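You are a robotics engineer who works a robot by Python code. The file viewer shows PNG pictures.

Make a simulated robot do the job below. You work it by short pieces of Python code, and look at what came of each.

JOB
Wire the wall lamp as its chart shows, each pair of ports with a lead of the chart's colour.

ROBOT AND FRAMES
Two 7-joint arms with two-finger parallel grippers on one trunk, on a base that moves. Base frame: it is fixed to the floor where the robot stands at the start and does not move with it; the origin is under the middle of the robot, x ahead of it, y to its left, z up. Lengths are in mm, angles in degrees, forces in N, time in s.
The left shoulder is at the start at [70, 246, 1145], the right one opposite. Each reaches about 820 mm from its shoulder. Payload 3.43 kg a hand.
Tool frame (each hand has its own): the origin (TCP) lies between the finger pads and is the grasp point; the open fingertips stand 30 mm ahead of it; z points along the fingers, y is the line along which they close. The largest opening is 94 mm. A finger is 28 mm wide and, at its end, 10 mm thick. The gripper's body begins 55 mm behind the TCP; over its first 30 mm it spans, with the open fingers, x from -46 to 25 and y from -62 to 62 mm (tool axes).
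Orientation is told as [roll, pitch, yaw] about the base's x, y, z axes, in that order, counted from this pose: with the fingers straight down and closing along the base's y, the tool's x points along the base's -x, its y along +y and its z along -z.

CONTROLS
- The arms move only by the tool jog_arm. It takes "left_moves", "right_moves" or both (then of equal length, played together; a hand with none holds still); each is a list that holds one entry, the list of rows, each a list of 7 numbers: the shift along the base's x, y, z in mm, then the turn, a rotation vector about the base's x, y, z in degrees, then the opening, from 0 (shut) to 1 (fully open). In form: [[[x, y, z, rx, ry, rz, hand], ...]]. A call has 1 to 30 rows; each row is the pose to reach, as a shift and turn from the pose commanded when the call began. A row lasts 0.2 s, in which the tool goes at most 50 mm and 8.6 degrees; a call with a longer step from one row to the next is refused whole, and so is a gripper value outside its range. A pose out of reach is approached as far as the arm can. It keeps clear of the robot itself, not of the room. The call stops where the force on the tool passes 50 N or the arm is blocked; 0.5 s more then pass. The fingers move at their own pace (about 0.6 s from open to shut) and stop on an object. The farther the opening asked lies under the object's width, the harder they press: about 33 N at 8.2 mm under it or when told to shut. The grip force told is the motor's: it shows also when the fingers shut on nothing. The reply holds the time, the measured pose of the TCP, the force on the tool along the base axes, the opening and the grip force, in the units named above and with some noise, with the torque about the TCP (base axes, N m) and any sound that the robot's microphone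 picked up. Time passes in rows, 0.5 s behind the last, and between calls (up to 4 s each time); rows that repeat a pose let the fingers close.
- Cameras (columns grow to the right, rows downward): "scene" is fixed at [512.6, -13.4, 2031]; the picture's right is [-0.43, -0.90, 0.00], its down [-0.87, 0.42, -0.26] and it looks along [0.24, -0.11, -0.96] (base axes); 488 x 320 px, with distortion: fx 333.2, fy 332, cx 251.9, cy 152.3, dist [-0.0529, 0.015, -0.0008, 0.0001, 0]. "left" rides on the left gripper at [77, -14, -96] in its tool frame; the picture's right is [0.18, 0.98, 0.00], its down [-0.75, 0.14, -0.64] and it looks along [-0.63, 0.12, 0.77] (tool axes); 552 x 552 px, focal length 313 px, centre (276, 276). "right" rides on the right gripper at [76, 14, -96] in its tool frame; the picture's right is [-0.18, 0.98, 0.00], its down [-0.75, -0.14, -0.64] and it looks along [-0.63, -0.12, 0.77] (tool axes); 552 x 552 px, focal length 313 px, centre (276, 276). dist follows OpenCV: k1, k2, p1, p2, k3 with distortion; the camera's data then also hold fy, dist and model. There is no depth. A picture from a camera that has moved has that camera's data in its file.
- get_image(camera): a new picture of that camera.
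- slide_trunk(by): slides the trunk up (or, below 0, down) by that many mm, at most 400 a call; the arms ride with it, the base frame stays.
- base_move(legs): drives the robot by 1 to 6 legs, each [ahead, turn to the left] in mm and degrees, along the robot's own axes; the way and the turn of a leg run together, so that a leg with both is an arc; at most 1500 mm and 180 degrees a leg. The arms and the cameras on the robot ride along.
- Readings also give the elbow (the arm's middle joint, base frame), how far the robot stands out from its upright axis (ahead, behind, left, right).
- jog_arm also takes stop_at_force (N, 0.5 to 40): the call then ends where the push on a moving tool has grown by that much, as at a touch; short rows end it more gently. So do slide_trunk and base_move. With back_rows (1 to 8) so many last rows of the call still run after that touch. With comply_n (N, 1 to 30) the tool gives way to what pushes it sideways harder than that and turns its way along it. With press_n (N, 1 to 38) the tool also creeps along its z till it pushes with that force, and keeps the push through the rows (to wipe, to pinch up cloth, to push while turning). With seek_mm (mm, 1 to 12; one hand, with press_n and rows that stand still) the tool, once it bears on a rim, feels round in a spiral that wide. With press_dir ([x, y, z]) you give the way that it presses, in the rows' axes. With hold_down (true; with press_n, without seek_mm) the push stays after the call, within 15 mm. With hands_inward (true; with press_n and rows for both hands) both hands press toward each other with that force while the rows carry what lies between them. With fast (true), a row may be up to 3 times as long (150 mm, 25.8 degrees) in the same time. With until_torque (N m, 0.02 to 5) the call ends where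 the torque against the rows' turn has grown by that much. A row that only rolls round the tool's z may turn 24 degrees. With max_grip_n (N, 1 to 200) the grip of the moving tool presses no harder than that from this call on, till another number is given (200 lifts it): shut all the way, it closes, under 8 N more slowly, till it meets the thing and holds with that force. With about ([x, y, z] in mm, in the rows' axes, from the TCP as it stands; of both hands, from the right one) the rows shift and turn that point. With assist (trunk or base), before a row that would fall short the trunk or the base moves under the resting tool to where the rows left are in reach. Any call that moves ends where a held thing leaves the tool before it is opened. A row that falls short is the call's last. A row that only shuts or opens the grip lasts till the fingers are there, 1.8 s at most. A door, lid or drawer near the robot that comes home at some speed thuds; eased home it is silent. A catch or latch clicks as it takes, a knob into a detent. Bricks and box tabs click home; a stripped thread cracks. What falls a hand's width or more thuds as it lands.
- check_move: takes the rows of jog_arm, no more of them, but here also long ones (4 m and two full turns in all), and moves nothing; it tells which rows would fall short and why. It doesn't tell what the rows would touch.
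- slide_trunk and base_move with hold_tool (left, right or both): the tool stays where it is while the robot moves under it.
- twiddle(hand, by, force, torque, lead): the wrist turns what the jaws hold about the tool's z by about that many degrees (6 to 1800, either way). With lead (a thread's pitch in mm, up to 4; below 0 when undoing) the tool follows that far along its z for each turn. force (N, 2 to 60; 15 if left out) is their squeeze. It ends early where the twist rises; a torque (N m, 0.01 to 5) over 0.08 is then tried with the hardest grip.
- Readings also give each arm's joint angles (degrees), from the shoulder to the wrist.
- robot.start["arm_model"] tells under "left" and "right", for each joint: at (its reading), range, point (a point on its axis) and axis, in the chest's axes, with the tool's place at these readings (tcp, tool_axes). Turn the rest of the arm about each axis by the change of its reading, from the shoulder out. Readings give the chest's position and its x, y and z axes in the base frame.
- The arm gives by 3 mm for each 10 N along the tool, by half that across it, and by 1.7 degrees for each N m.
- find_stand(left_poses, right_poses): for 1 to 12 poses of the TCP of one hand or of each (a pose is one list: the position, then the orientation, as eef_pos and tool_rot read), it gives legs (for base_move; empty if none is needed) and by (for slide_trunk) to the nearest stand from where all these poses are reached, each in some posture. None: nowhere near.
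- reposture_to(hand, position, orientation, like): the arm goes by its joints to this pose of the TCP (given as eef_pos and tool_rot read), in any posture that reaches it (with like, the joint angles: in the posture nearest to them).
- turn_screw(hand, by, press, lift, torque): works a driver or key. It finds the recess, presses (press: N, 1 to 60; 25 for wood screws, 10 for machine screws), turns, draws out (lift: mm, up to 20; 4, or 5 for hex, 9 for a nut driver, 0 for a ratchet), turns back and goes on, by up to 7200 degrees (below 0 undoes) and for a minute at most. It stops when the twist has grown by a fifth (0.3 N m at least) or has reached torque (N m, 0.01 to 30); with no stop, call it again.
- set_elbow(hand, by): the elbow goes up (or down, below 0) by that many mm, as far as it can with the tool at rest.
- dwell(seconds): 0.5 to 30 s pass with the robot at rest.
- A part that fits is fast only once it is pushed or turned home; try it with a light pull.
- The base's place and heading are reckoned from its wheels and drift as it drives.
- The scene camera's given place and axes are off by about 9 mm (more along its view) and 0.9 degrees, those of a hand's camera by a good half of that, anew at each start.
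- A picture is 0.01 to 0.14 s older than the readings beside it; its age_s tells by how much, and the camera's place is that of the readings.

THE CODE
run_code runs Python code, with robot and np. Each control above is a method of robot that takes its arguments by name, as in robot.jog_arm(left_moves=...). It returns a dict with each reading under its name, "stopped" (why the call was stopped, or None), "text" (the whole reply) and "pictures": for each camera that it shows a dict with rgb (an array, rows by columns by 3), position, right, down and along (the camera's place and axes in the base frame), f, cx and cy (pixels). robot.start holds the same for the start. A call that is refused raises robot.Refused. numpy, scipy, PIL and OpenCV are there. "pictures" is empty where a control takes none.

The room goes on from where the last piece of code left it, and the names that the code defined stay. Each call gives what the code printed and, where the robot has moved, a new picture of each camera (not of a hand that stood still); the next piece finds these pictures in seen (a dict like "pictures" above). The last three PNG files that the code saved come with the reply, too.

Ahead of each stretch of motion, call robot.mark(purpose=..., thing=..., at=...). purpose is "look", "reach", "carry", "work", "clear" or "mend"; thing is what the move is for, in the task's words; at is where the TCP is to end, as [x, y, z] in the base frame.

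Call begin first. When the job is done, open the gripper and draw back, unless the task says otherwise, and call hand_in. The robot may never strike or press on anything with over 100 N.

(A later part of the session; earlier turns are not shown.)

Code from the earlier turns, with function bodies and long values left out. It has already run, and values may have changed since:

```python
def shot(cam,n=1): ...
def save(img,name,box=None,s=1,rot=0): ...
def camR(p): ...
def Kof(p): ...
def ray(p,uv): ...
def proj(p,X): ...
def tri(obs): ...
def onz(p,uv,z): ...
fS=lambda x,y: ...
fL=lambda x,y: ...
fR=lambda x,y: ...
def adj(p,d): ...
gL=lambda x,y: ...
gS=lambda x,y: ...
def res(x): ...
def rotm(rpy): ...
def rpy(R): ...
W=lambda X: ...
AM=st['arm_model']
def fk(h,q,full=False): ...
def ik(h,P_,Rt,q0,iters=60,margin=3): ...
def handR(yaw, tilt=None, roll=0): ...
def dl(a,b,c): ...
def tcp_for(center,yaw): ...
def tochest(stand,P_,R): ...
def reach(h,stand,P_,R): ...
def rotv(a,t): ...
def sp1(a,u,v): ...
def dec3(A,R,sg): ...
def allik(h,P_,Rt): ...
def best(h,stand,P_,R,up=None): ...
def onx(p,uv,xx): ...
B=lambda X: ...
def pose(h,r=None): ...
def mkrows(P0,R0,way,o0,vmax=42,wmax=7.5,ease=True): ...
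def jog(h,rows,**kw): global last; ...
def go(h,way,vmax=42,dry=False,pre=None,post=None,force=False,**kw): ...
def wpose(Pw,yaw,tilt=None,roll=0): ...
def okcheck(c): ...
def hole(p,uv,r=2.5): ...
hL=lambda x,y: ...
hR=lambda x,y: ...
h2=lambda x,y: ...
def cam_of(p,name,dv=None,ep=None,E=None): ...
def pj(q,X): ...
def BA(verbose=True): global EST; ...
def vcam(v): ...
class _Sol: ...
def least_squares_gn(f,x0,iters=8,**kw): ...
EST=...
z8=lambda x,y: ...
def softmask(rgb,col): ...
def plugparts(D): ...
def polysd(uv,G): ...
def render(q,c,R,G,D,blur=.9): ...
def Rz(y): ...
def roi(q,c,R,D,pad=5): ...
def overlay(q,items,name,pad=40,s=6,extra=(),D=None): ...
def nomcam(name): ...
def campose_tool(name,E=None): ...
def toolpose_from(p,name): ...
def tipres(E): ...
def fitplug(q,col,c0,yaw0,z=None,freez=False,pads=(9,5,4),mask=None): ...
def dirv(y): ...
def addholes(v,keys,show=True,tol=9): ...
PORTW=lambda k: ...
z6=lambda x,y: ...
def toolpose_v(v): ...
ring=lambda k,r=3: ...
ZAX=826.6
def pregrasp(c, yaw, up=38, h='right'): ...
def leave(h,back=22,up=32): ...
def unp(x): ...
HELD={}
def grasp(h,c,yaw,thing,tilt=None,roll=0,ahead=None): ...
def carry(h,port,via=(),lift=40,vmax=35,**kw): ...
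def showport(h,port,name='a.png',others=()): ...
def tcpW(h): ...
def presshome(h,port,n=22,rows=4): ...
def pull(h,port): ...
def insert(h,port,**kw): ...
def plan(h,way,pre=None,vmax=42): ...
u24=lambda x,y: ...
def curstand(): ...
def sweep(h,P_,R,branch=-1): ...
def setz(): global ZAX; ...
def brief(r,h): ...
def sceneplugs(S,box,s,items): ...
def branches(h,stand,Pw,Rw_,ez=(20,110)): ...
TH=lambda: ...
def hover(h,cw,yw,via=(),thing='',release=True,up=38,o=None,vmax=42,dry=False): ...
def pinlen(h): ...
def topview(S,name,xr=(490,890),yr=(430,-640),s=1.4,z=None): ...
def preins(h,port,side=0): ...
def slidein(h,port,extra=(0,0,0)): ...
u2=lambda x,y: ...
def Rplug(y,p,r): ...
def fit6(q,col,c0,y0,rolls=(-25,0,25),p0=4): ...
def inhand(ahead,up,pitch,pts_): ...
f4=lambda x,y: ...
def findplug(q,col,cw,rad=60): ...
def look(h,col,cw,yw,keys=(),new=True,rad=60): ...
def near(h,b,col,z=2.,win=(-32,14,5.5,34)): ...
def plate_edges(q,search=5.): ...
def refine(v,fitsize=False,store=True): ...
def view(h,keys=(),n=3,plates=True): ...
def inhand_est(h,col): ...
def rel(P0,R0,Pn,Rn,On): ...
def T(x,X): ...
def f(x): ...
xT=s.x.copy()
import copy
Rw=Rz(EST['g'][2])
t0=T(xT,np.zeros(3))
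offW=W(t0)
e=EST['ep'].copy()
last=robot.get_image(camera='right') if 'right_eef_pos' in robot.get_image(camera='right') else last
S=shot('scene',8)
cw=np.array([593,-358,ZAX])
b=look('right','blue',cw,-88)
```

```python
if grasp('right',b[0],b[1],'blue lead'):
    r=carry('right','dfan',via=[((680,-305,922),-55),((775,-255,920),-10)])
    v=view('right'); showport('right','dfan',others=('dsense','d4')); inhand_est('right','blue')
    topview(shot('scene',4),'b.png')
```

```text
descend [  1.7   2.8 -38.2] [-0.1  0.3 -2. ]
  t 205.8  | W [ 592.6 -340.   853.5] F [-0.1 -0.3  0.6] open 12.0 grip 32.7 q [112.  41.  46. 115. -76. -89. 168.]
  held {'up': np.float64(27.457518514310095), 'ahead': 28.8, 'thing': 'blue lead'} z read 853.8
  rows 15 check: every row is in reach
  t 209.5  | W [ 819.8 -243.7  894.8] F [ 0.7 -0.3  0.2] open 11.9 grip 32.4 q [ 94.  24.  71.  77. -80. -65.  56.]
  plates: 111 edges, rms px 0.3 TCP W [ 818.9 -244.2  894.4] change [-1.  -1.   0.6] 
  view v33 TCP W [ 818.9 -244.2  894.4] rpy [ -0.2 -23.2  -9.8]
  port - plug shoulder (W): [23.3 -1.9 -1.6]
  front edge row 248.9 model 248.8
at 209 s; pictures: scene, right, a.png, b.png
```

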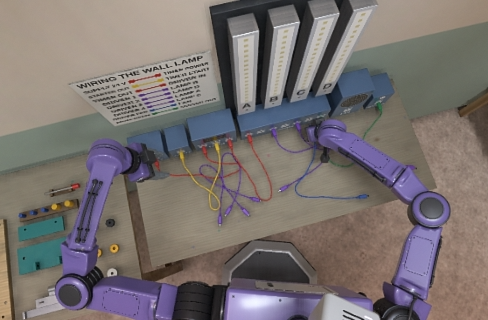

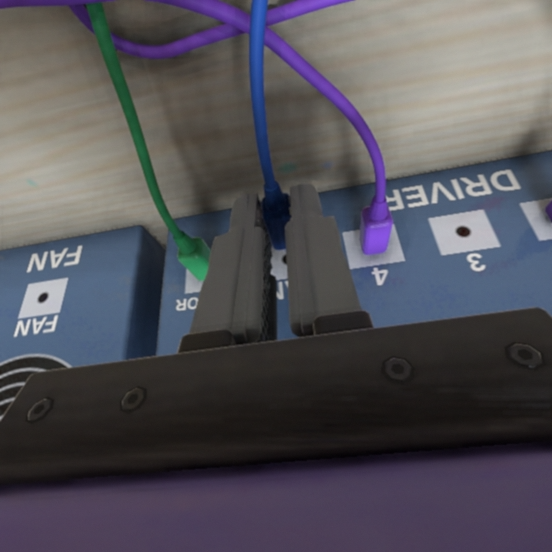

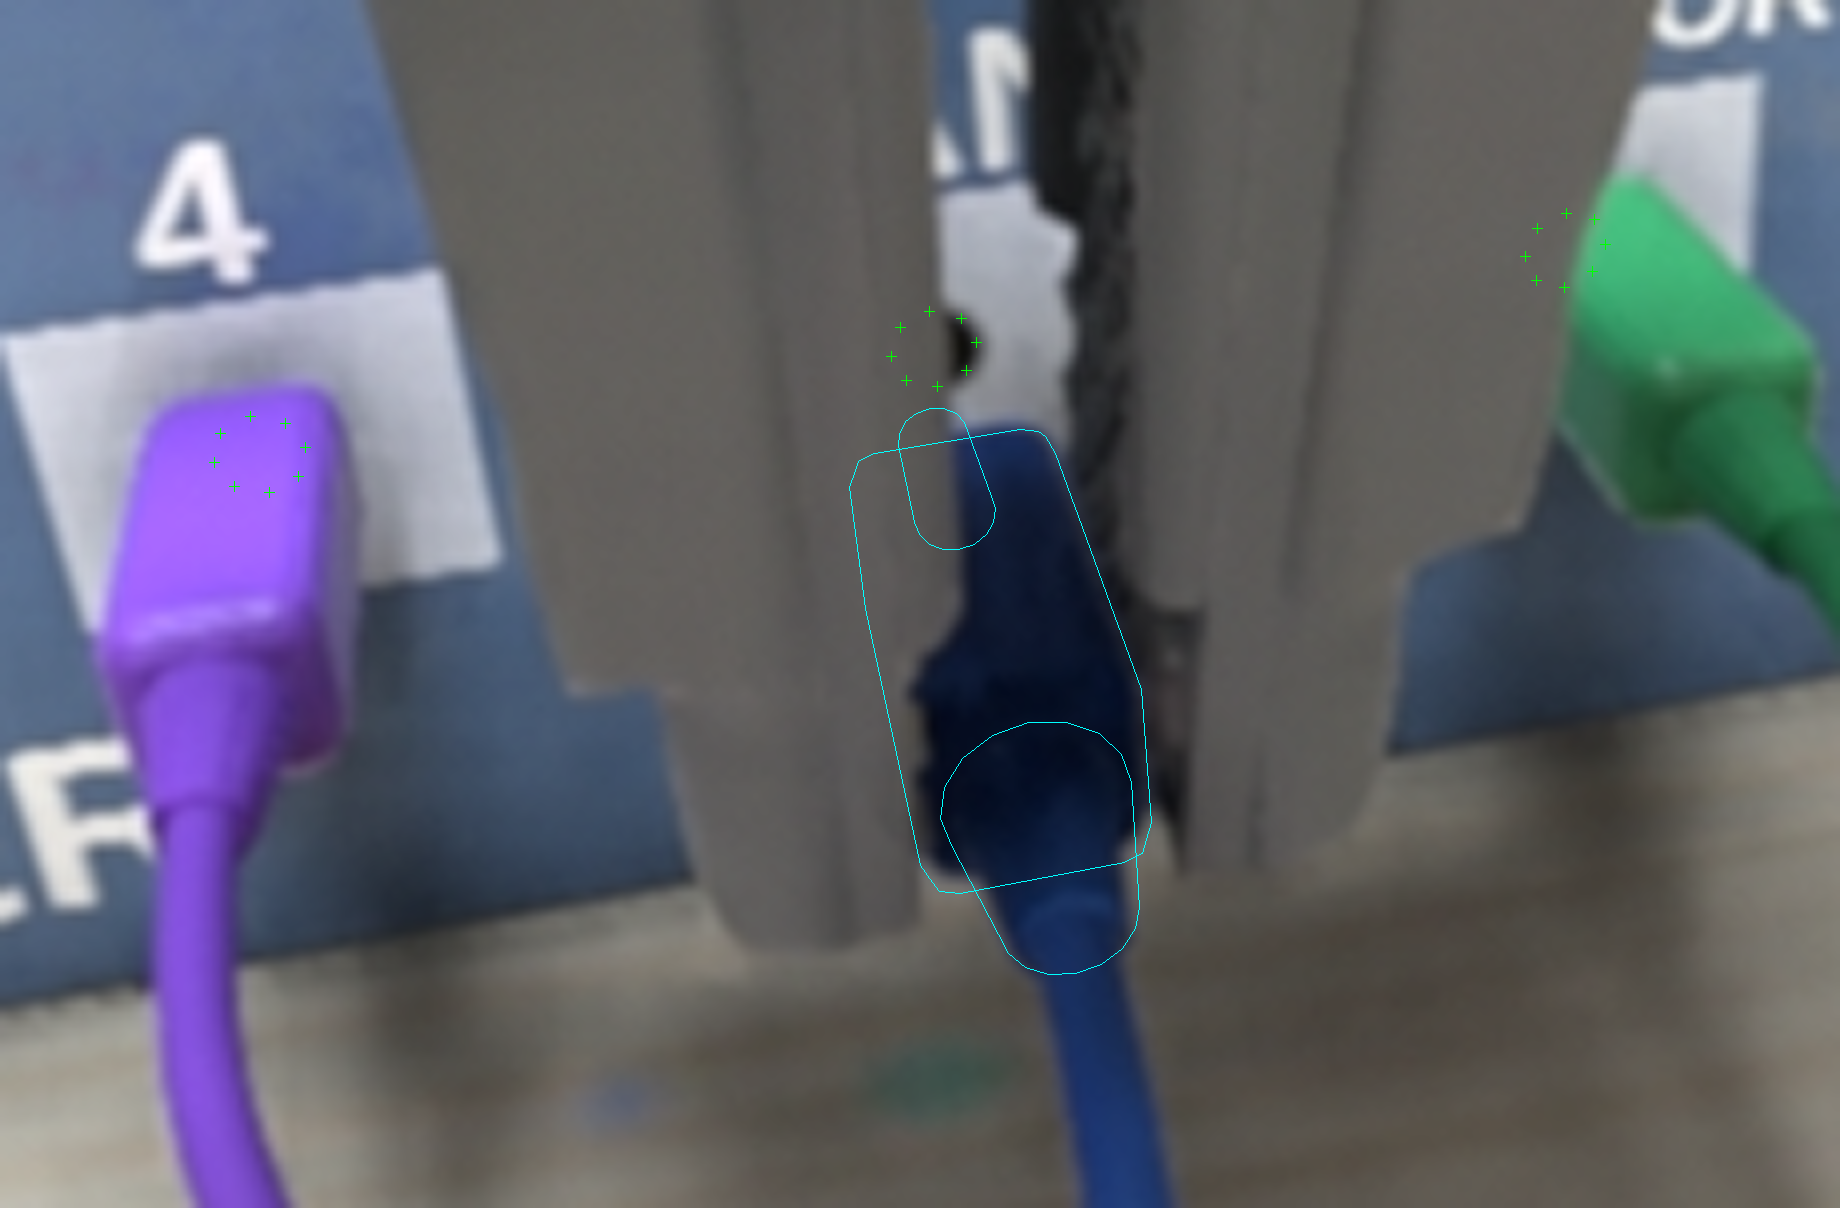

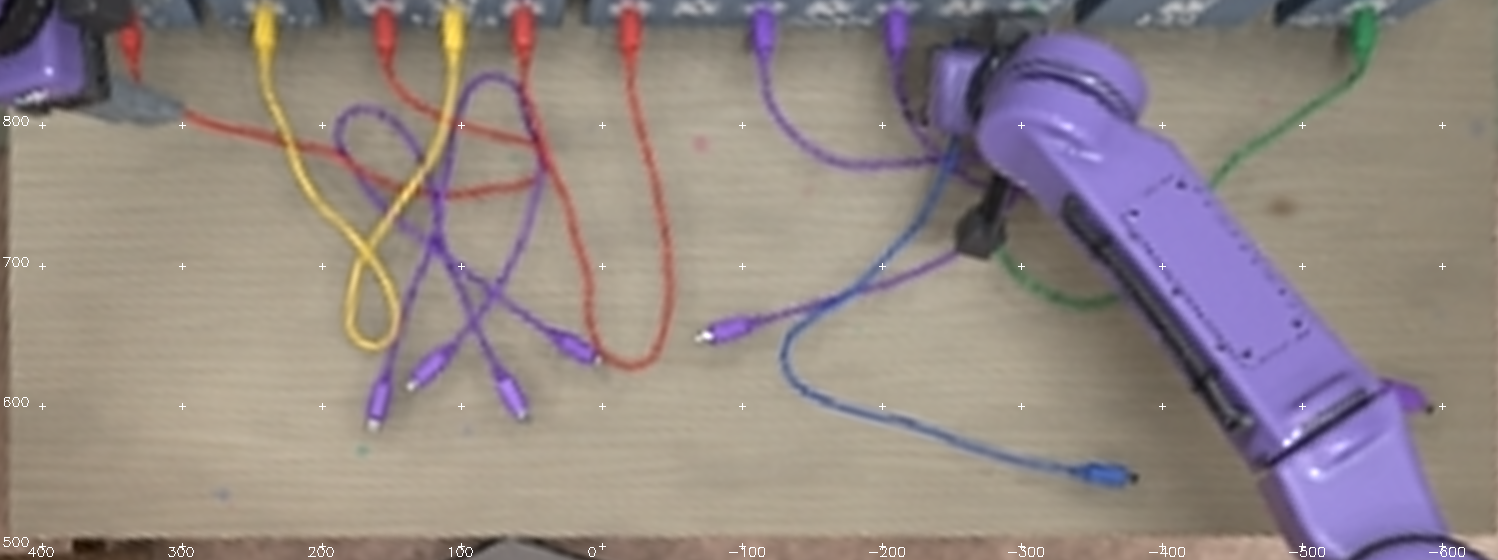

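```python
HELD['right']['ahead']=28.3
ok=insert('right','dfan')
v=view('right'); showport('right','dfan')
```

```text
t 212.2 STOP stopped in row 10 (right hand): the force on the tool changed by as much as was asked; the comm | W [ 838.1 -246.8  892.6] F [-3.9 -1.   1.1] open 11.9 grip 32.8 q [ 92.  20.  73.  70. -76. -66.  51.]
  from home [-4.3  0.3  0.5]
  t 213.5  | W [ 843.9 -246.1  892.5] F [-9.6 -0.7  1.5] open 11.9 grip 33.0 q [ 92.  19.  73.  68. -76. -66.  50.]
   > heard: snap
  from home [ 0.4  0.4 -0.1]
  t 215.1 STOP stopped in row 5 (right hand): the force on the tool changed by as much as was asked; the comma | W [ 842.8 -245.9  891.2] F [3.6 1.3 2.4] open 11.9 grip 33.5 q [ 93.  20.  72.  70. -78. -64.  51.]
  after pull: moved [-0.3 -0.1 -0.7] F [3.6 1.3 2.4]
HOLDS
  plates: 92 edges, rms px 0.15 TCP W [ 841.1 -246.3  891.7] change [-1.8 -0.4  0.3] 
  view v34 TCP W [ 841.1 -246.3  891.7] rpy [  0.5 -23.7  -9.9]
  port - plug shoulder (W): [ 1.4 -0.1  0.8]
at 215 s; pictures: scene, right, a.png
```

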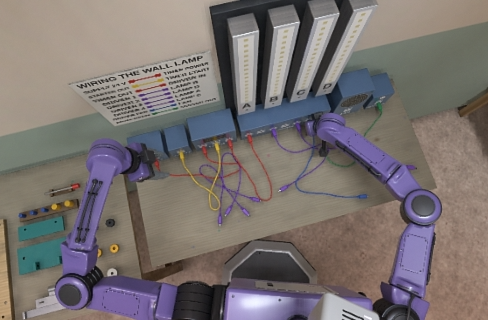

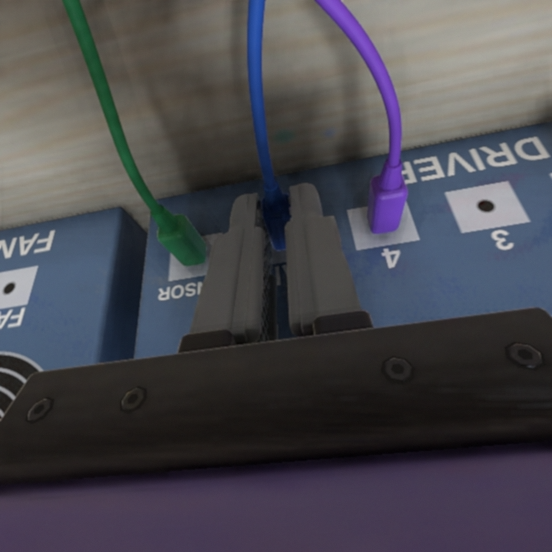

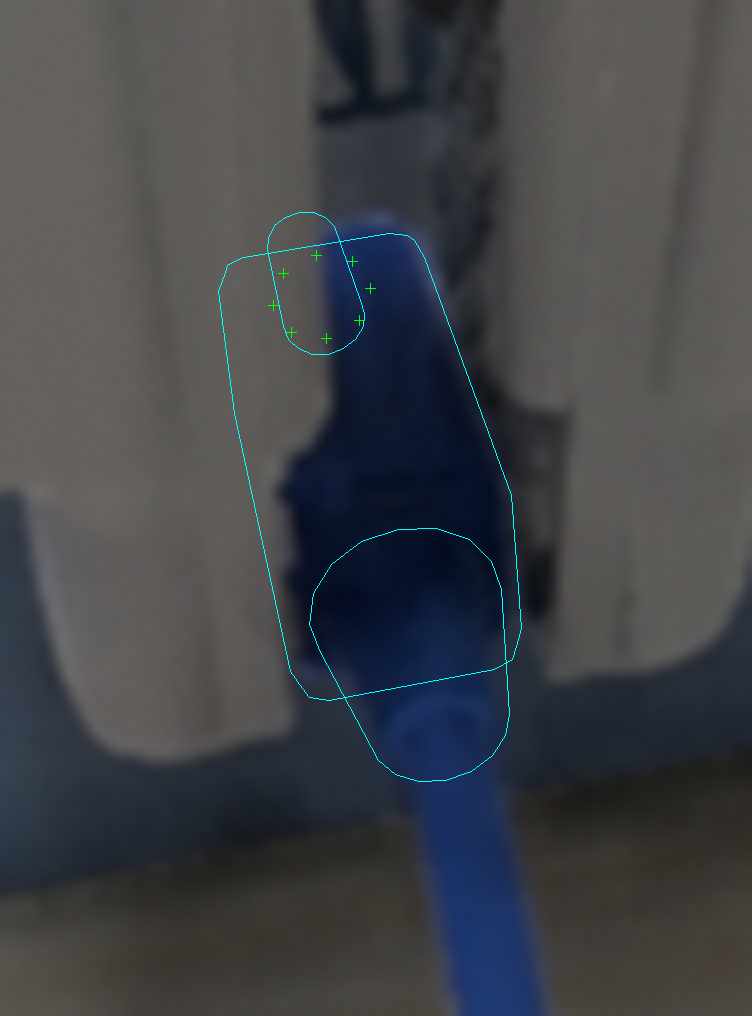

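```python
S=shot('scene',8); sc=cam_of(S,'scene',None,EST['ep']); topview(S,'a.png',xr=(490,890),yr=(-20,-640),s=2.2)
cw=np.array([550,-361,ZAX])
for yw in (-96,-88,-82):
    print(yw); hover('right',cw,yw,via=[((720,-300,945),-40)],thing='blue lead',dry=True)
    Pp,Rp=pregrasp(B(cw),yw+TH(),0,'right'); sweep('right',Pp,Rp)
```

```text
-96
  rows 16 check: every row is in reach
    [140. -20.   1. 122. -23. -21. 123.] m 3 elbow [ 268. -146.  188.]
    [139. -13.   4. 122. -41. -26. 140.] m 10 elbow [ 276. -180.  195.]
    [139.  -5.   7. 122. -52. -32. 150.] m 18 elbow [ 282. -215.  197.]
    [138.   2.  10. 122. -60. -39. 158.] m 14 elbow [ 287. -251.  194.]
    [136.   9.  13. 122. -65. -46. 163.] m 9 elbow [ 290. -286.  187.]
    [134.  16.  17. 122. -69. -54. 167.] m 5 elbow [ 291. -319.  175.]
    [132.  23.  21. 122. -71. -61. 170.] m 2 elbow [ 290. -351.  159.]
    [  45.   55.  118.  122.  -78. -141. -172.] m 0 elbow [ 211. -469. -122.]
    [  34.   51.  129.  122.  -76. -152. -169.] m 3 elbow [ 198. -458. -153.]
-88
  rows 15 check: every row is in reach
    [141. -19.   2. 125. -37. -17. 126.] m 4 elbow [ 267. -151.  193.]
    [140. -11.   4. 125. -54. -23. 143.] m 12 elbow [ 274. -186.  199.]
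    [139.  -4.   7. 125. -63. -30. 152.] m 19 elbow [ 280. -222.  200.]
    [138.   3.  10. 125. -69. -37. 157.] m 15 elbow [ 284. -258.  197.]
    [137.  11.  13. 125. -73. -45. 161.] m 11 elbow [ 287. -293.  189.]
    [135.  18.  16. 125. -75. -52. 164.] m 8 elbow [ 287. -327.  176.]
    [132.  25.  20. 125. -77. -60. 166.] m 6 elbow [ 286. -359.  159.]
    [129.  32.  25. 125. -79. -68. 168.] m 4 elbow [ 283. -388.  138.]
    [125.  38.  30. 125. -80. -76. 169.] m 3 elbow [ 278. -415.  114.]
    [119.  45.  36. 125. -81. -84. 171.] m 1 elbow [ 271. -437.   86.]
    [112.  50.  45. 125. -82. -92. 172.] m 0 elbow [ 263. -456.   56.]
    [ -58.  138. -147.  125.  -81.  -80.  170.] m 0 elbow [ 275. -427.  101.]
    [ -64.  132. -140.  125.  -81.  -88.  171.] m 1 elbow [ 268. -447.   72.]
-82
  rows 14 check: every row is in reach
    [141. -18.   2. 127. -50. -14. 132.] m 5 elbow [ 266. -156.  196.]
    [141. -10.   4. 127. -65. -21. 146.] m 13 elbow [ 273. -191.  201.]
    [140.  -3.   7. 127. -72. -28. 153.] m 17 elbow [ 278. -228.  202.]
    [139.   4.  10. 127. -76. -36. 157.] m 15 elbow [ 282. -264.  198.]
    [137.  12.  13. 127. -79. -44. 160.] m 12 elbow [ 284. -299.  190.]
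    [135.  19.  16. 127. -81. -52. 162.] m 10 elbow [ 284. -333.  177.]
    [133.  26.  20. 127. -82. -59. 163.] m 9 elbow [ 282. -366.  159.]
    [130.  33.  24. 127. -83. -67. 164.] m 8 elbow [ 278. -395.  138.]
    [125.  40.  29. 127. -84. -75. 165.] m 7 elbow [ 273. -421.  113.]
    [120.  46.  36. 127. -85. -83. 166.] m 6 elbow [ 266. -444.   85.]
    [113.  52.  44. 127. -85. -91. 167.] m 5 elbow [ 257. -462.   55.]
    [103.  57.  55. 127. -86. -99. 167.] m 5 elbow [ 247. -476.   22.]
    [  90.   61.   69.  127.  -86. -107.  168.] m 4 elbow [ 236. -485.  -11.]
    [  74.   62.   85.  127.  -87. -115.  168.] m 4 elbow [ 224. -489.  -45.]
    [  58.   62.  102.  127.  -87. -123.  169.] m 3 elbow [ 211. -488.  -80.]
    [  44.   59.  117.  127.  -87. -131.  169.] m 3 elbow [ 198. -482. -113.]
    [  32.   55.  130.  127.  -88. -140.  170.] m 2 elbow [ 184. -471. -145.]
    [  23.   50.  140.  127.  -88. -148.  170.] m 2 elbow [ 170. -455. -176.]
    [141. -22.   1. 127. -36. -11. 119.] m 1 elbow [ 261. -139.  191.]
    [ -63.  131. -140.  127.  -85.  -87.  166.] m 3 elbow [ 262. -453.   70.]
at 215 s; pictures: scene, a.png
```

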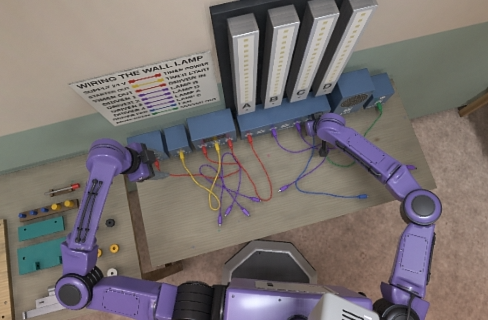

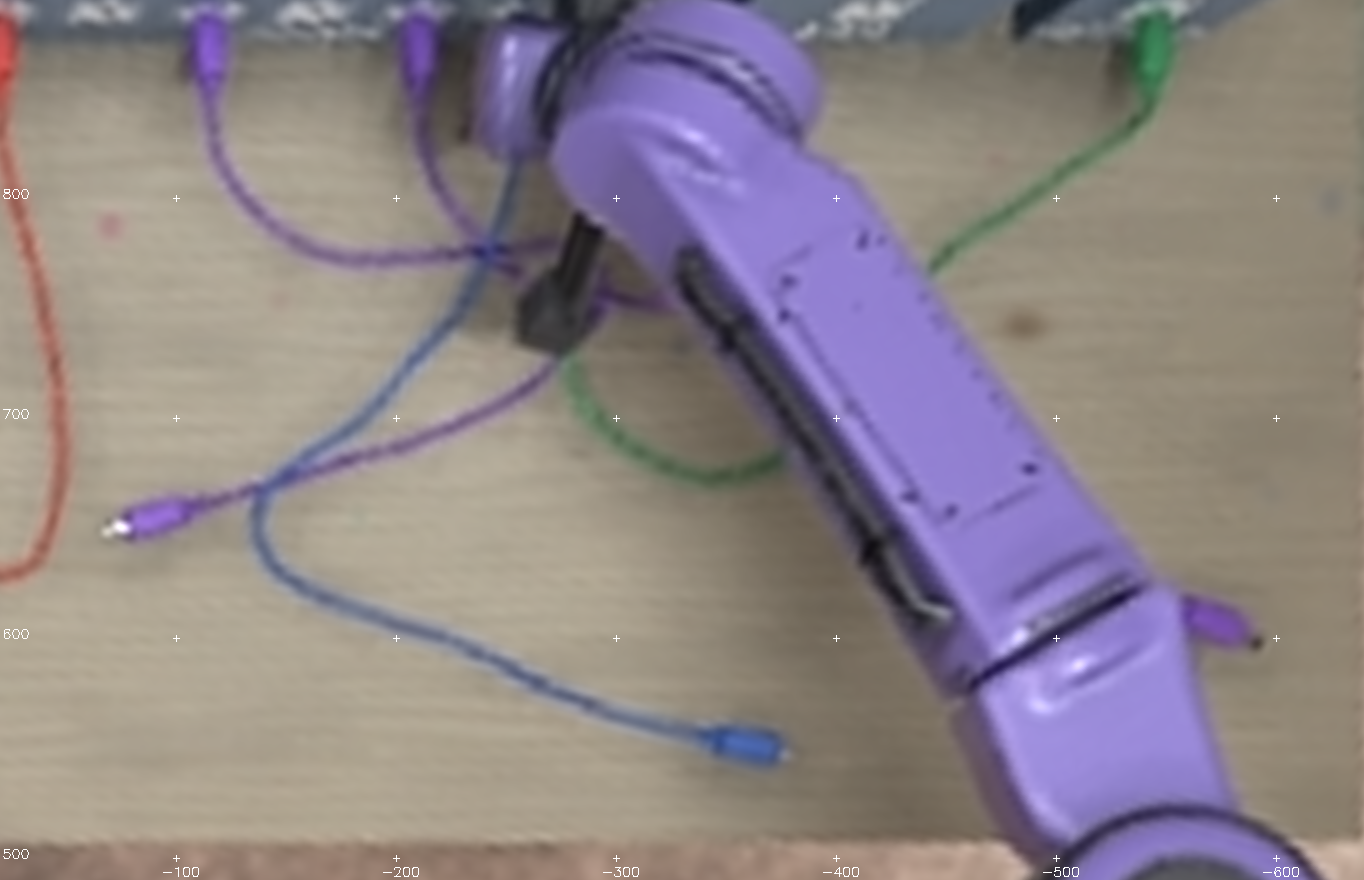

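```python
cw=np.array([551,-359,ZAX])
r=hover('right',cw,-91,via=[((720,-295,945),-40)],thing='blue lead')
b=look('right','blue',cw,-99)
```

```text
rows 16 check: every row is in reach
  t 219.4  | W [ 548.7 -346.8  891.2] F [-0.4 -0.9  0.2] open 25.0 grip 0.0 q [123.  48.  40. 126. -73. -91. 171.]
  few plate edges 0
  view v35 TCP W [ 548.  -345.   890.8] rpy [  -0.2  -22.2 -101.1]
  plug W [ 550.6 -357.1  826.1] yaw -102.7 rms 0.076
at 219 s; pictures: scene, right, a.png, b.png
```

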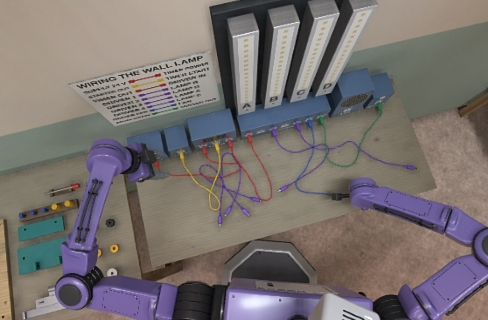

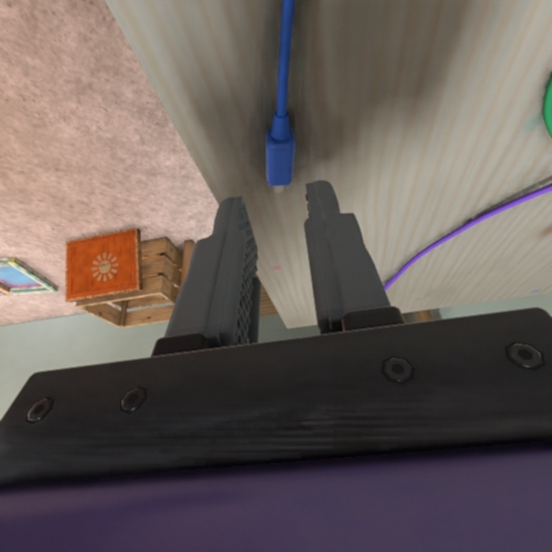

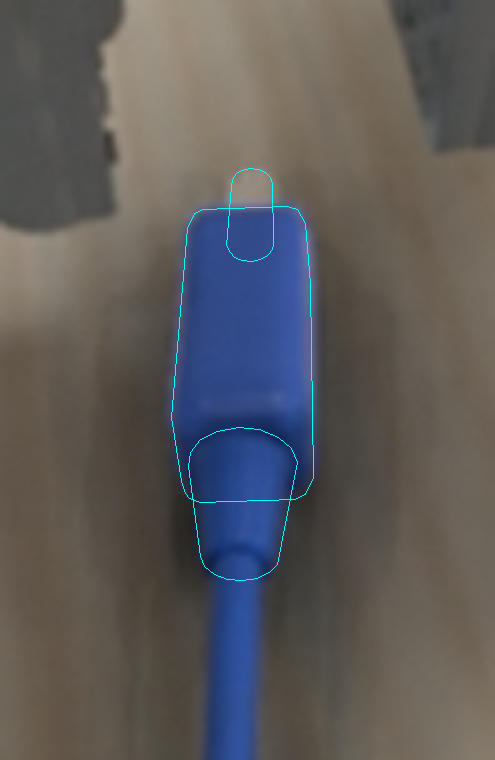

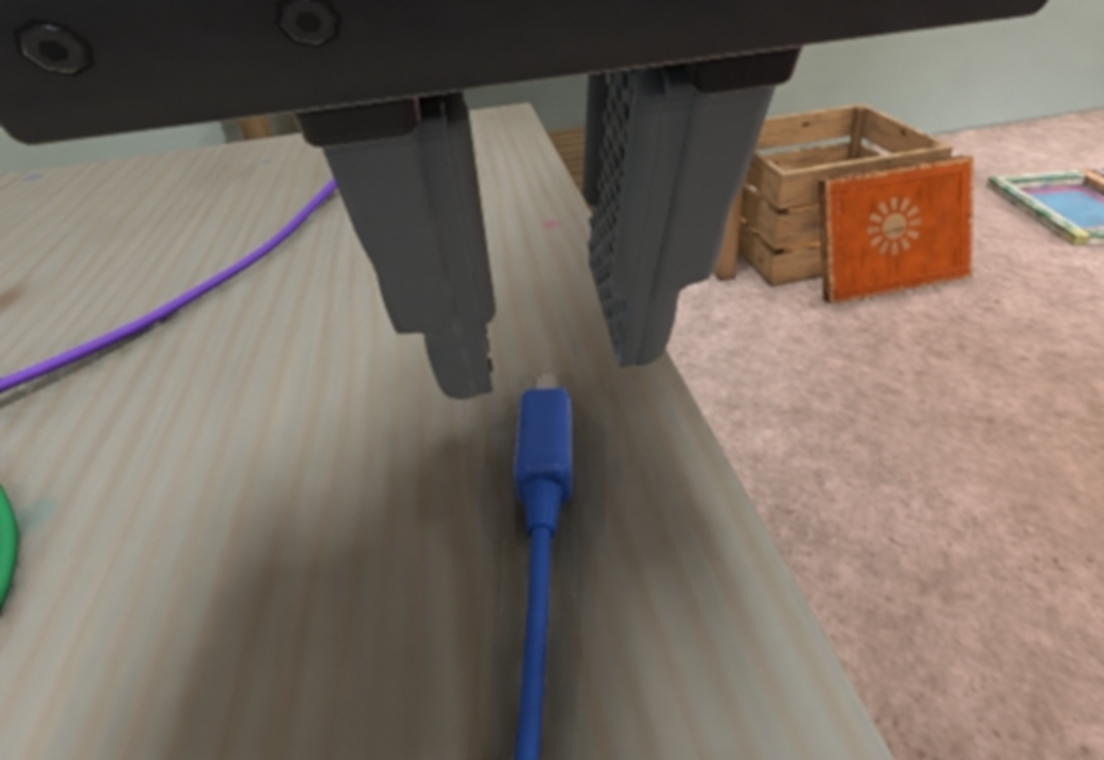

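```python
if grasp('right',b[0],-88.5+TH(),'blue lead',ahead=15.6):
    r=carry('right','fan',via=[((660,-370,925),-55),((775,-396,922),-10)])
    v=view('right'); showport('right','fan'); inhand_est('right','blue')
    topview(shot('scene',4),'b.png')
```

```text
descend [  2.7   3.1 -37.4] [-0.8 -0.   2.7]
  t 221.3  | W [ 550.2 -343.2  854.7] F [1.3 0.8 0.2] open 12.2 grip 33.4 q [117.  45.  39. 124. -80. -87. 171.]
  held {'up': np.float64(27.131178861427884), 'ahead': 29.1, 'thing': 'blue lead'} z read 852.9
  rows 15 check: every row is in reach
  t 224.9  | W [ 821.  -396.6  892.9] F [ 0.4 -0.4 -0.4] open 12.1 grip 33.4 q [ 94.  33.  69.  65. -68. -60.  29.]
  plates: 45 edges, rms px 0.15 TCP W [ 820.8 -396.1  892.4] change [-0.2 -1.  -0.3] 
  view v36 TCP W [ 820.8 -396.1  892.4] rpy [  0.3 -23.3 -10.1]
  port - plug shoulder (W): [21.1 -3.2 -0. ]
  front edge row 252.9 model 249.7
at 225 s; pictures: scene, right, a.png, b.png
```

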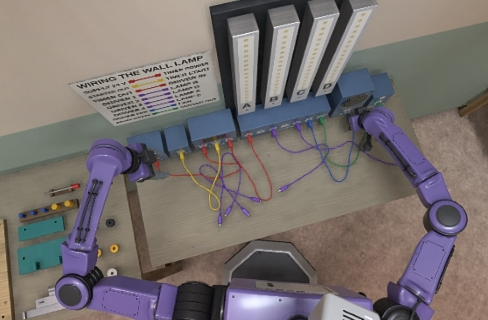

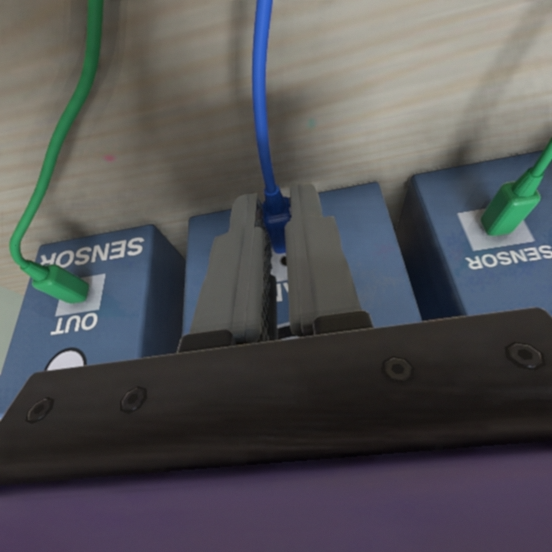

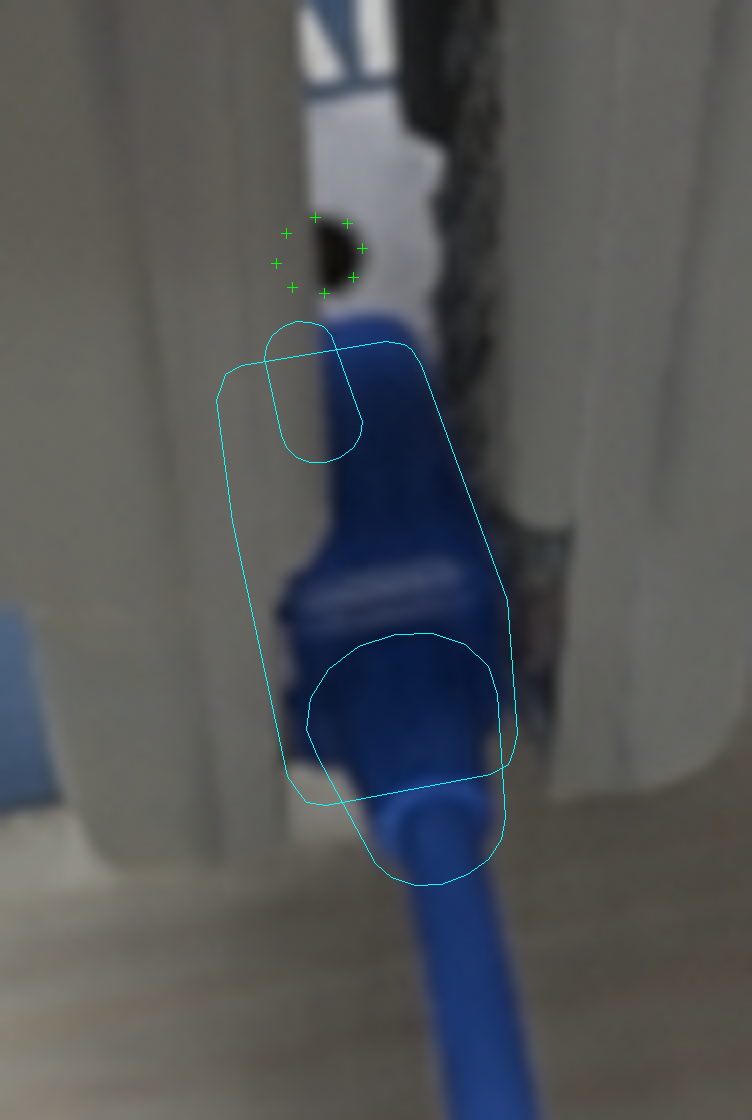

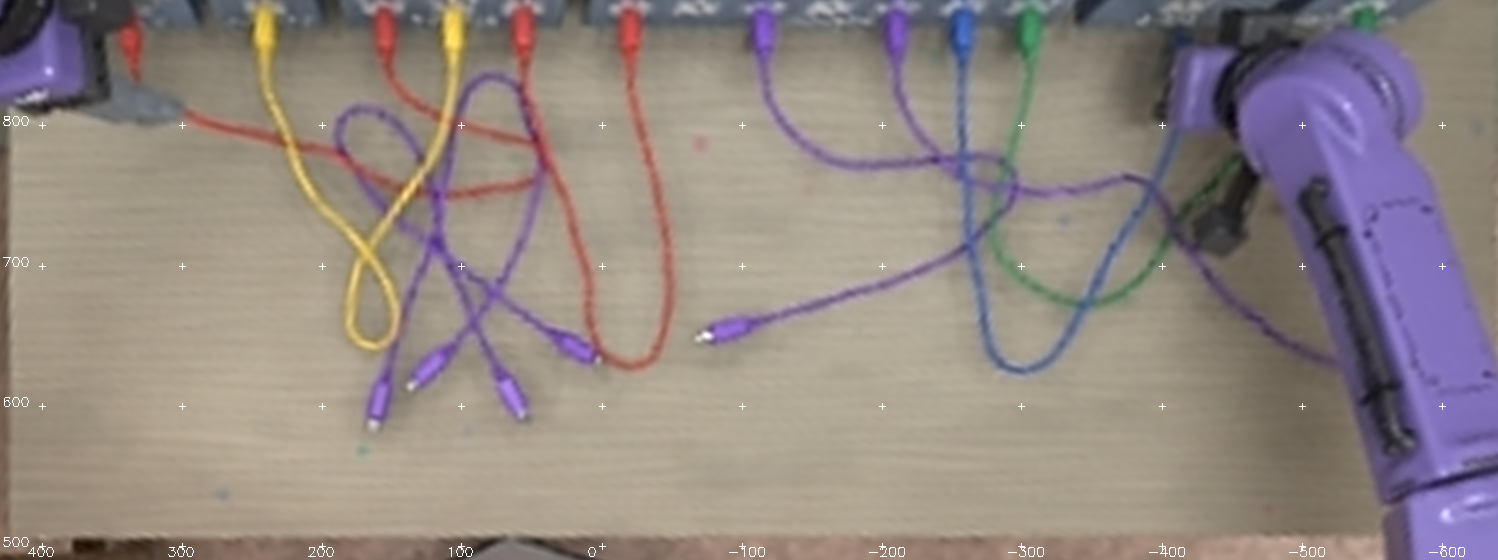

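```python
HELD['right']['ahead']=30.3; HELD['right']['up']=26.9
ok=insert('right','fan')
v=view('right'); showport('right','fan')
```

```text
t 227.2  | W [ 836.3 -398.5  890.4] F [-7.5  2.3 -1.3] open 12.1 grip 33.4 q [ 92.  29.  70.  57. -64. -62.  25.]
  from home [-4.7  0.8 -1.8]
  t 228.4  | W [ 841.9 -398.7  890. ] F [-10.2   3.   -0.2] open 12.1 grip 32.8 q [ 92.  27.  70.  55. -63. -62.  24.]
   > heard: snap
  from home [ 0.7  0.6 -1.5]
  t 230.2 STOP stopped in row 6 (right hand): the force on the tool changed by as much as was asked; the comma | W [ 841.6 -398.6  889.7] F [ 2.6  2.1 -1.4] open 12.1 grip 33.4 q [ 92.  28.  69.  57. -64. -61.  25.]
  after pull: moved [ 0.5 -0.2 -0.9] F [ 2.6  2.1 -1.4]
HOLDS
  plates: 39 edges, rms px 0.35 TCP W [ 841.2 -398.7  890.3] change [-0.8  0.2  1. ] 
  view v37 TCP W [ 841.2 -398.7  890.3] rpy [ -0.2 -23.   -9.8]
  port - plug shoulder (W): [-0.4 -0.5  2. ]
at 230 s; pictures: scene, right, a.png
```

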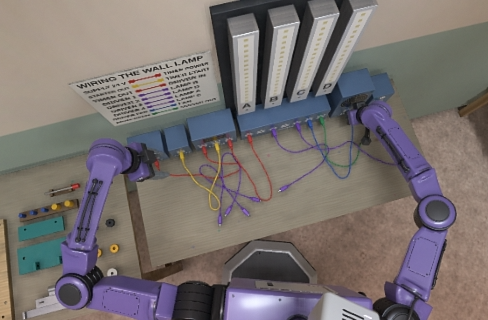

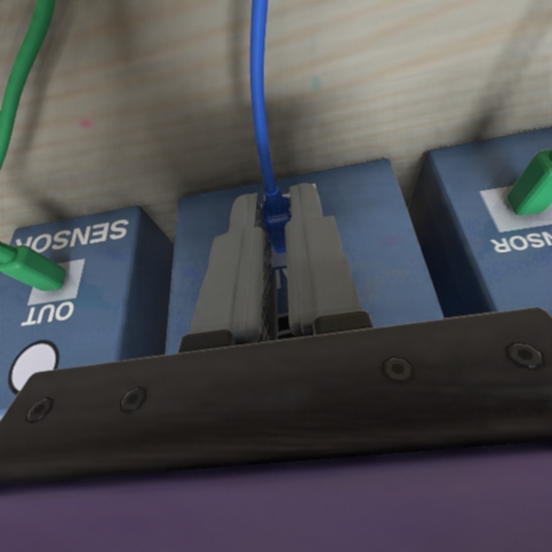

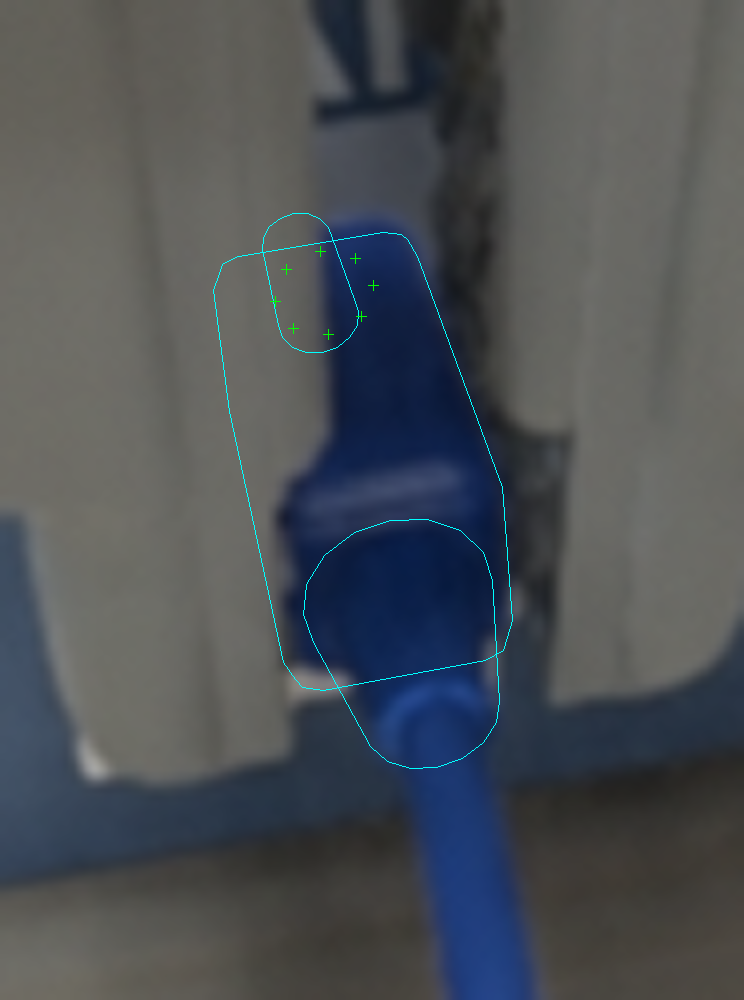

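```python
cw=np.array([607,-575,ZAX])
for yw in (-115,-102):
    print(yw); hover('right',cw,yw,via=[((740,-470,945),-45)],thing='purple lead',dry=True)
    Pp,Rp=pregrasp(B(cw),yw+TH(),0,'right'); sweep('right',Pp,Rp)
H0=dict(HELD['right']); HELD['right']=dict(up=27,ahead=28.8,thing='purple lead')
for k in 'CD':
    print(k); sweep('right',*preins('right',k))
HELD['right']=H0
q=vcam('v32'); save(q['rgb'],'a.png',(280,260,360,340),8,180)
for vv in ('v35',):
    print(W(toolpose_v(vv)[0]))
S=shot('scene',12); topview(S,'b.png',xr=(560,880),yr=(-150,-640),s=3)
```

```text
-115
  rows 19 check: every row is in reach
    [117.  -2. -24.  80.  10. -44.  99.] m 21 elbow [ 340. -247.  108.]
    [119.   3. -18.  80.  -2. -45. 107.] m 26 elbow [ 336. -270.  116.]
    [121.   8. -12.  80. -14. -47. 115.] m 31 elbow [ 331. -294.  120.]
    [121.  14.  -7.  80. -24. -50. 122.] m 37 elbow [ 325. -318.  121.]
    [122.  19.  -1.  80. -33. -53. 128.] m 42 elbow [ 318. -341.  119.]
    [122.  25.   5.  80. -41. -58. 133.] m 39 elbow [ 310. -364.  114.]
    [121.  30.  11.  80. -47. -63. 138.] m 34 elbow [ 303. -386.  105.]
    [119.  35.  18.  80. -53. -68. 142.] m 30 elbow [ 294. -406.   93.]
    [117.  40.  25.  80. -58. -74. 145.] m 27 elbow [ 286. -424.   78.]
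    [113.  45.  34.  80. -63. -80. 148.] m 24 elbow [ 278. -440.   61.]
    [108.  50.  43.  80. -67. -86. 150.] m 22 elbow [ 270. -453.   42.]
    [101.  53.  54.  80. -71. -92. 152.] m 20 elbow [ 262. -463.   21.]
    [ 93.  56.  67.  80. -75. -98. 154.] m 18 elbow [ 255. -471.   -2.]
    [  83.   57.   80.   80.  -78. -104.  155.] m 17 elbow [ 248. -474.  -25.]
    [  73.   58.   95.   80.  -82. -111.  156.] m 16 elbow [ 243. -475.  -49.]
    [  63.   57.  109.   80.  -85. -117.  157.] m 15 elbow [ 238. -472.  -73.]
    [  55.   54.  122.   80.  -88. -122.  157.] m 15 elbow [ 234. -466.  -97.]
    [  47.   51.  134.   80.  -92. -128.  157.] m 13 elbow [ 231. -457. -120.]
    [  42.   47.  143.   80.  -96. -133.  157.] m 4 elbow [ 229. -445. -141.]
    [  46.  -17. -136.   80.  156. -112.   90.] m 6 elbow [ 289. -183. -181.]
    [  50.  -20. -129.   80.  146. -106.   85.] m 3 elbow [ 297. -167. -164.]
    [ 99. -23. -58.  80.  69. -57.  72.] m 0 elbow [ 345. -156.   28.]
    [104. -20. -50.  80.  59. -52.  75.] m 3 elbow [ 347. -170.   49.]
    [108. -16. -43.  80.  47. -49.  79.] m 7 elbow [ 347. -186.   67.]
    [112. -12. -36.  80.  35. -46.  85.] m 11 elbow [ 346. -204.   84.]
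    [115.  -7. -30.  80.  23. -44.  91.] m 16 elbow [ 343. -225.   97.]
-102
  rows 17 check: every row is in reach
    [120.  -2. -23.  86.   6. -34.  84.] m 21 elbow [ 335. -247.  121.]
    [122.   3. -18.  86.  -8. -35.  95.] m 26 elbow [ 330. -272.  129.]
    [124.   9. -12.  86. -21. -38. 104.] m 32 elbow [ 324. -297.  133.]
    [124.  15.  -7.  86. -33. -41. 113.] m 38 elbow [ 317. -323.  134.]
    [125.  20.  -2.  86. -42. -46. 119.] m 43 elbow [ 309. -348.  131.]
    [125.  26.   4.  86. -50. -51. 125.] m 45 elbow [ 301. -372.  125.]
    [124.  32.  10.  86. -56. -56. 129.] m 43 elbow [ 292. -395.  115.]
    [122.  38.  16.  86. -62. -62. 133.] m 39 elbow [ 283. -417.  102.]
    [120.  43.  23.  86. -66. -68. 136.] m 36 elbow [ 274. -436.   86.]
    [116.  48.  32.  86. -70. -75. 138.] m 34 elbow [ 264. -452.   67.]
    [111.  53.  41.  86. -74. -81. 140.] m 32 elbow [ 255. -466.   46.]
    [103.  57.  53.  86. -78. -87. 141.] m 31 elbow [ 247. -476.   23.]
    [ 93.  60.  67.  86. -81. -94. 142.] m 30 elbow [ 239. -483.   -1.]
    [  82.   61.   82.   86.  -84. -100.  143.] m 29 elbow [ 232. -486.  -27.]
    [  70.   61.   98.   86.  -87. -106.  144.] m 28 elbow [ 226. -486.  -52.]
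    [  58.   60.  114.   86.  -90. -112.  144.] m 28 elbow [ 220. -483.  -78.]
    [  49.   57.  127.   86.  -94. -118.  143.] m 20 elbow [ 216. -476. -103.]
    [  42.   53.  139.   86.  -97. -123.  143.] m 8 elbow [ 213. -465. -128.]
    [  42.  -17. -138.   86.  161. -110.   76.] m 3 elbow [ 275. -180. -196.]
    [  46.  -21. -132.   86.  152. -104.   70.] m 2 elbow [ 284. -162. -178.]
    [106. -21. -48.  86.  62. -44.  54.] m 2 elbow [ 342. -163.   59.]
    [111. -17. -41.  86.  50. -40.  59.] m 6 elbow [ 342. -181.   79.]
    [114. -12. -35.  86.  36. -37.  65.] m 11 elbow [ 341. -201.   96.]
    [117.  -7. -29.  86.  22. -35.  74.] m 16 elbow [ 338. -223.  110.]
C
    [135. -23.   3.  64.  32. -53.   6.] m 0 elbow [ 280. -132.  166.]
    [134. -18.  10.  64.  21. -52.  11.] m 5 elbow [ 286. -150.  170.]
    [133. -14.  16.  64.  10. -52.  17.] m 9 elbow [ 293. -169.  170.]
    [132. -10.  22.  64.  -1. -53.  23.] m 13 elbow [ 300. -187.  168.]
    [130.  -6.  29.  64. -11. -54.  29.] m 17 elbow [ 307. -204.  163.]
    [127.  -2.  35.  64. -20. -57.  34.] m 21 elbow [ 314. -221.  156.]
    [125.   2.  42.  64. -29. -60.  39.] m 25 elbow [ 321. -236.  146.]
    [121.   5.  48.  64. -37. -63.  43.] m 28 elbow [ 328. -250.  134.]
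    [118.   8.  55.  64. -44. -67.  47.] m 31 elbow [ 335. -262.  120.]
    [114.  10.  63.  64. -50. -72.  50.] m 33 elbow [ 340. -272.  104.]
    [110.  12.  70.  64. -56. -77.  53.] m 35 elbow [ 346. -279.   87.]
    [105.  13.  78.  64. -62. -81.  56.] m 36 elbow [ 350. -285.   69.]
    [100.  14.  85.  64. -67. -86.  58.] m 37 elbow [ 354. -288.   50.]
    [ 96.  14.  93.  64. -72. -91.  59.] m 37 elbow [ 356. -288.   31.]
    [ 91.  14. 101.  64. -76. -97.  60.] m 37 elbow [ 358. -286.   11.]
    [  87.   12.  108.   64.  -81. -102.   61.] m 35 elbow [ 359. -281.   -8.]
    [  82.   11.  116.   64.  -85. -106.   62.] m 31 elbow [ 358. -274.  -26.]
    [  78.    9.  123.   64.  -90. -111.   62.] m 24 elbow [ 357. -264.  -43.]
    [  75.    6.  130.   64.  -95. -116.   62.] m 17 elbow [ 355. -253.  -58.]
    [  71.    3.  137.   64. -100. -120.   61.] m 10 elbow [ 352. -240.  -72.]
    [  68.   -1.  143.   64. -105. -123.   60.] m 4 elbow [ 348. -225.  -84.]
D
    [130. -22. -14.  62.  52. -58. -10.] m 1 elbow [ 295. -143.  153.]
    [131. -18.  -7.  62.  41. -56.  -6.] m 5 elbow [ 298. -160.  159.]
    [131. -14.   0.  62.  30. -54.  -2.] m 9 elbow [ 301. -178.  164.]
    [131.  -9.   7.  62.  20. -53.   3.] m 14 elbow [ 304. -197.  165.]
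    [130.  -5.  13.  62.   9. -53.   9.] m 18 elbow [ 308. -215.  164.]
    [129.  -1.  20.  62.  -2. -54.  14.] m 22 elbow [ 312. -233.  161.]
    [127.   3.  27.  62. -12. -56.  19.] m 26 elbow [ 317. -250.  155.]
    [125.   7.  34.  62. -21. -58.  25.] m 30 elbow [ 321. -267.  146.]
    [122.  11.  41.  62. -29. -61.  29.] m 34 elbow [ 325. -281.  135.]
    [119.  14.  48.  62. -37. -65.  33.] m 37 elbow [ 329. -295.  123.]
    [116.  17.  56.  62. -44. -69.  37.] m 40 elbow [ 334. -306.  108.]
    [112.  19.  64.  62. -50. -73.  40.] m 42 elbow [ 337. -315.   92.]
    [107.  21.  72.  62. -56. -78.  43.] m 44 elbow [ 341. -322.   75.]
    [103.  22.  80.  62. -62. -82.  45.] m 45 elbow [ 344. -326.   57.]
    [ 98.  22.  88.  62. -67. -87.  47.] m 45 elbow [ 347. -328.   38.]
    [ 93.  22.  97.  62. -72. -92.  49.] m 45 elbow [ 349. -327.   20.]
    [ 89.  21. 105.  62. -77. -97.  50.] m 42 elbow [ 350. -323.    1.]
    [  84.   20.  114.   62.  -81. -102.   51.] m 33 elbow [ 352. -318.  -17.]
    [  80.   18.  122.   62.  -86. -107.   51.] m 25 elbow [ 352. -309.  -33.]
    [  76.   15.  129.   62.  -91. -111.   51.] m 18 elbow [ 352. -299.  -49.]
    [  73.   12.  137.   62.  -96. -115.   51.] m 10 elbow [ 351. -286.  -63.]
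    [  70.    9.  144.   62. -101. -119.   50.] m 3 elbow [ 350. -272.  -75.]
[ 548.  -345.   890.8]
at 230 s; pictures: scene, a.png, b.png
```

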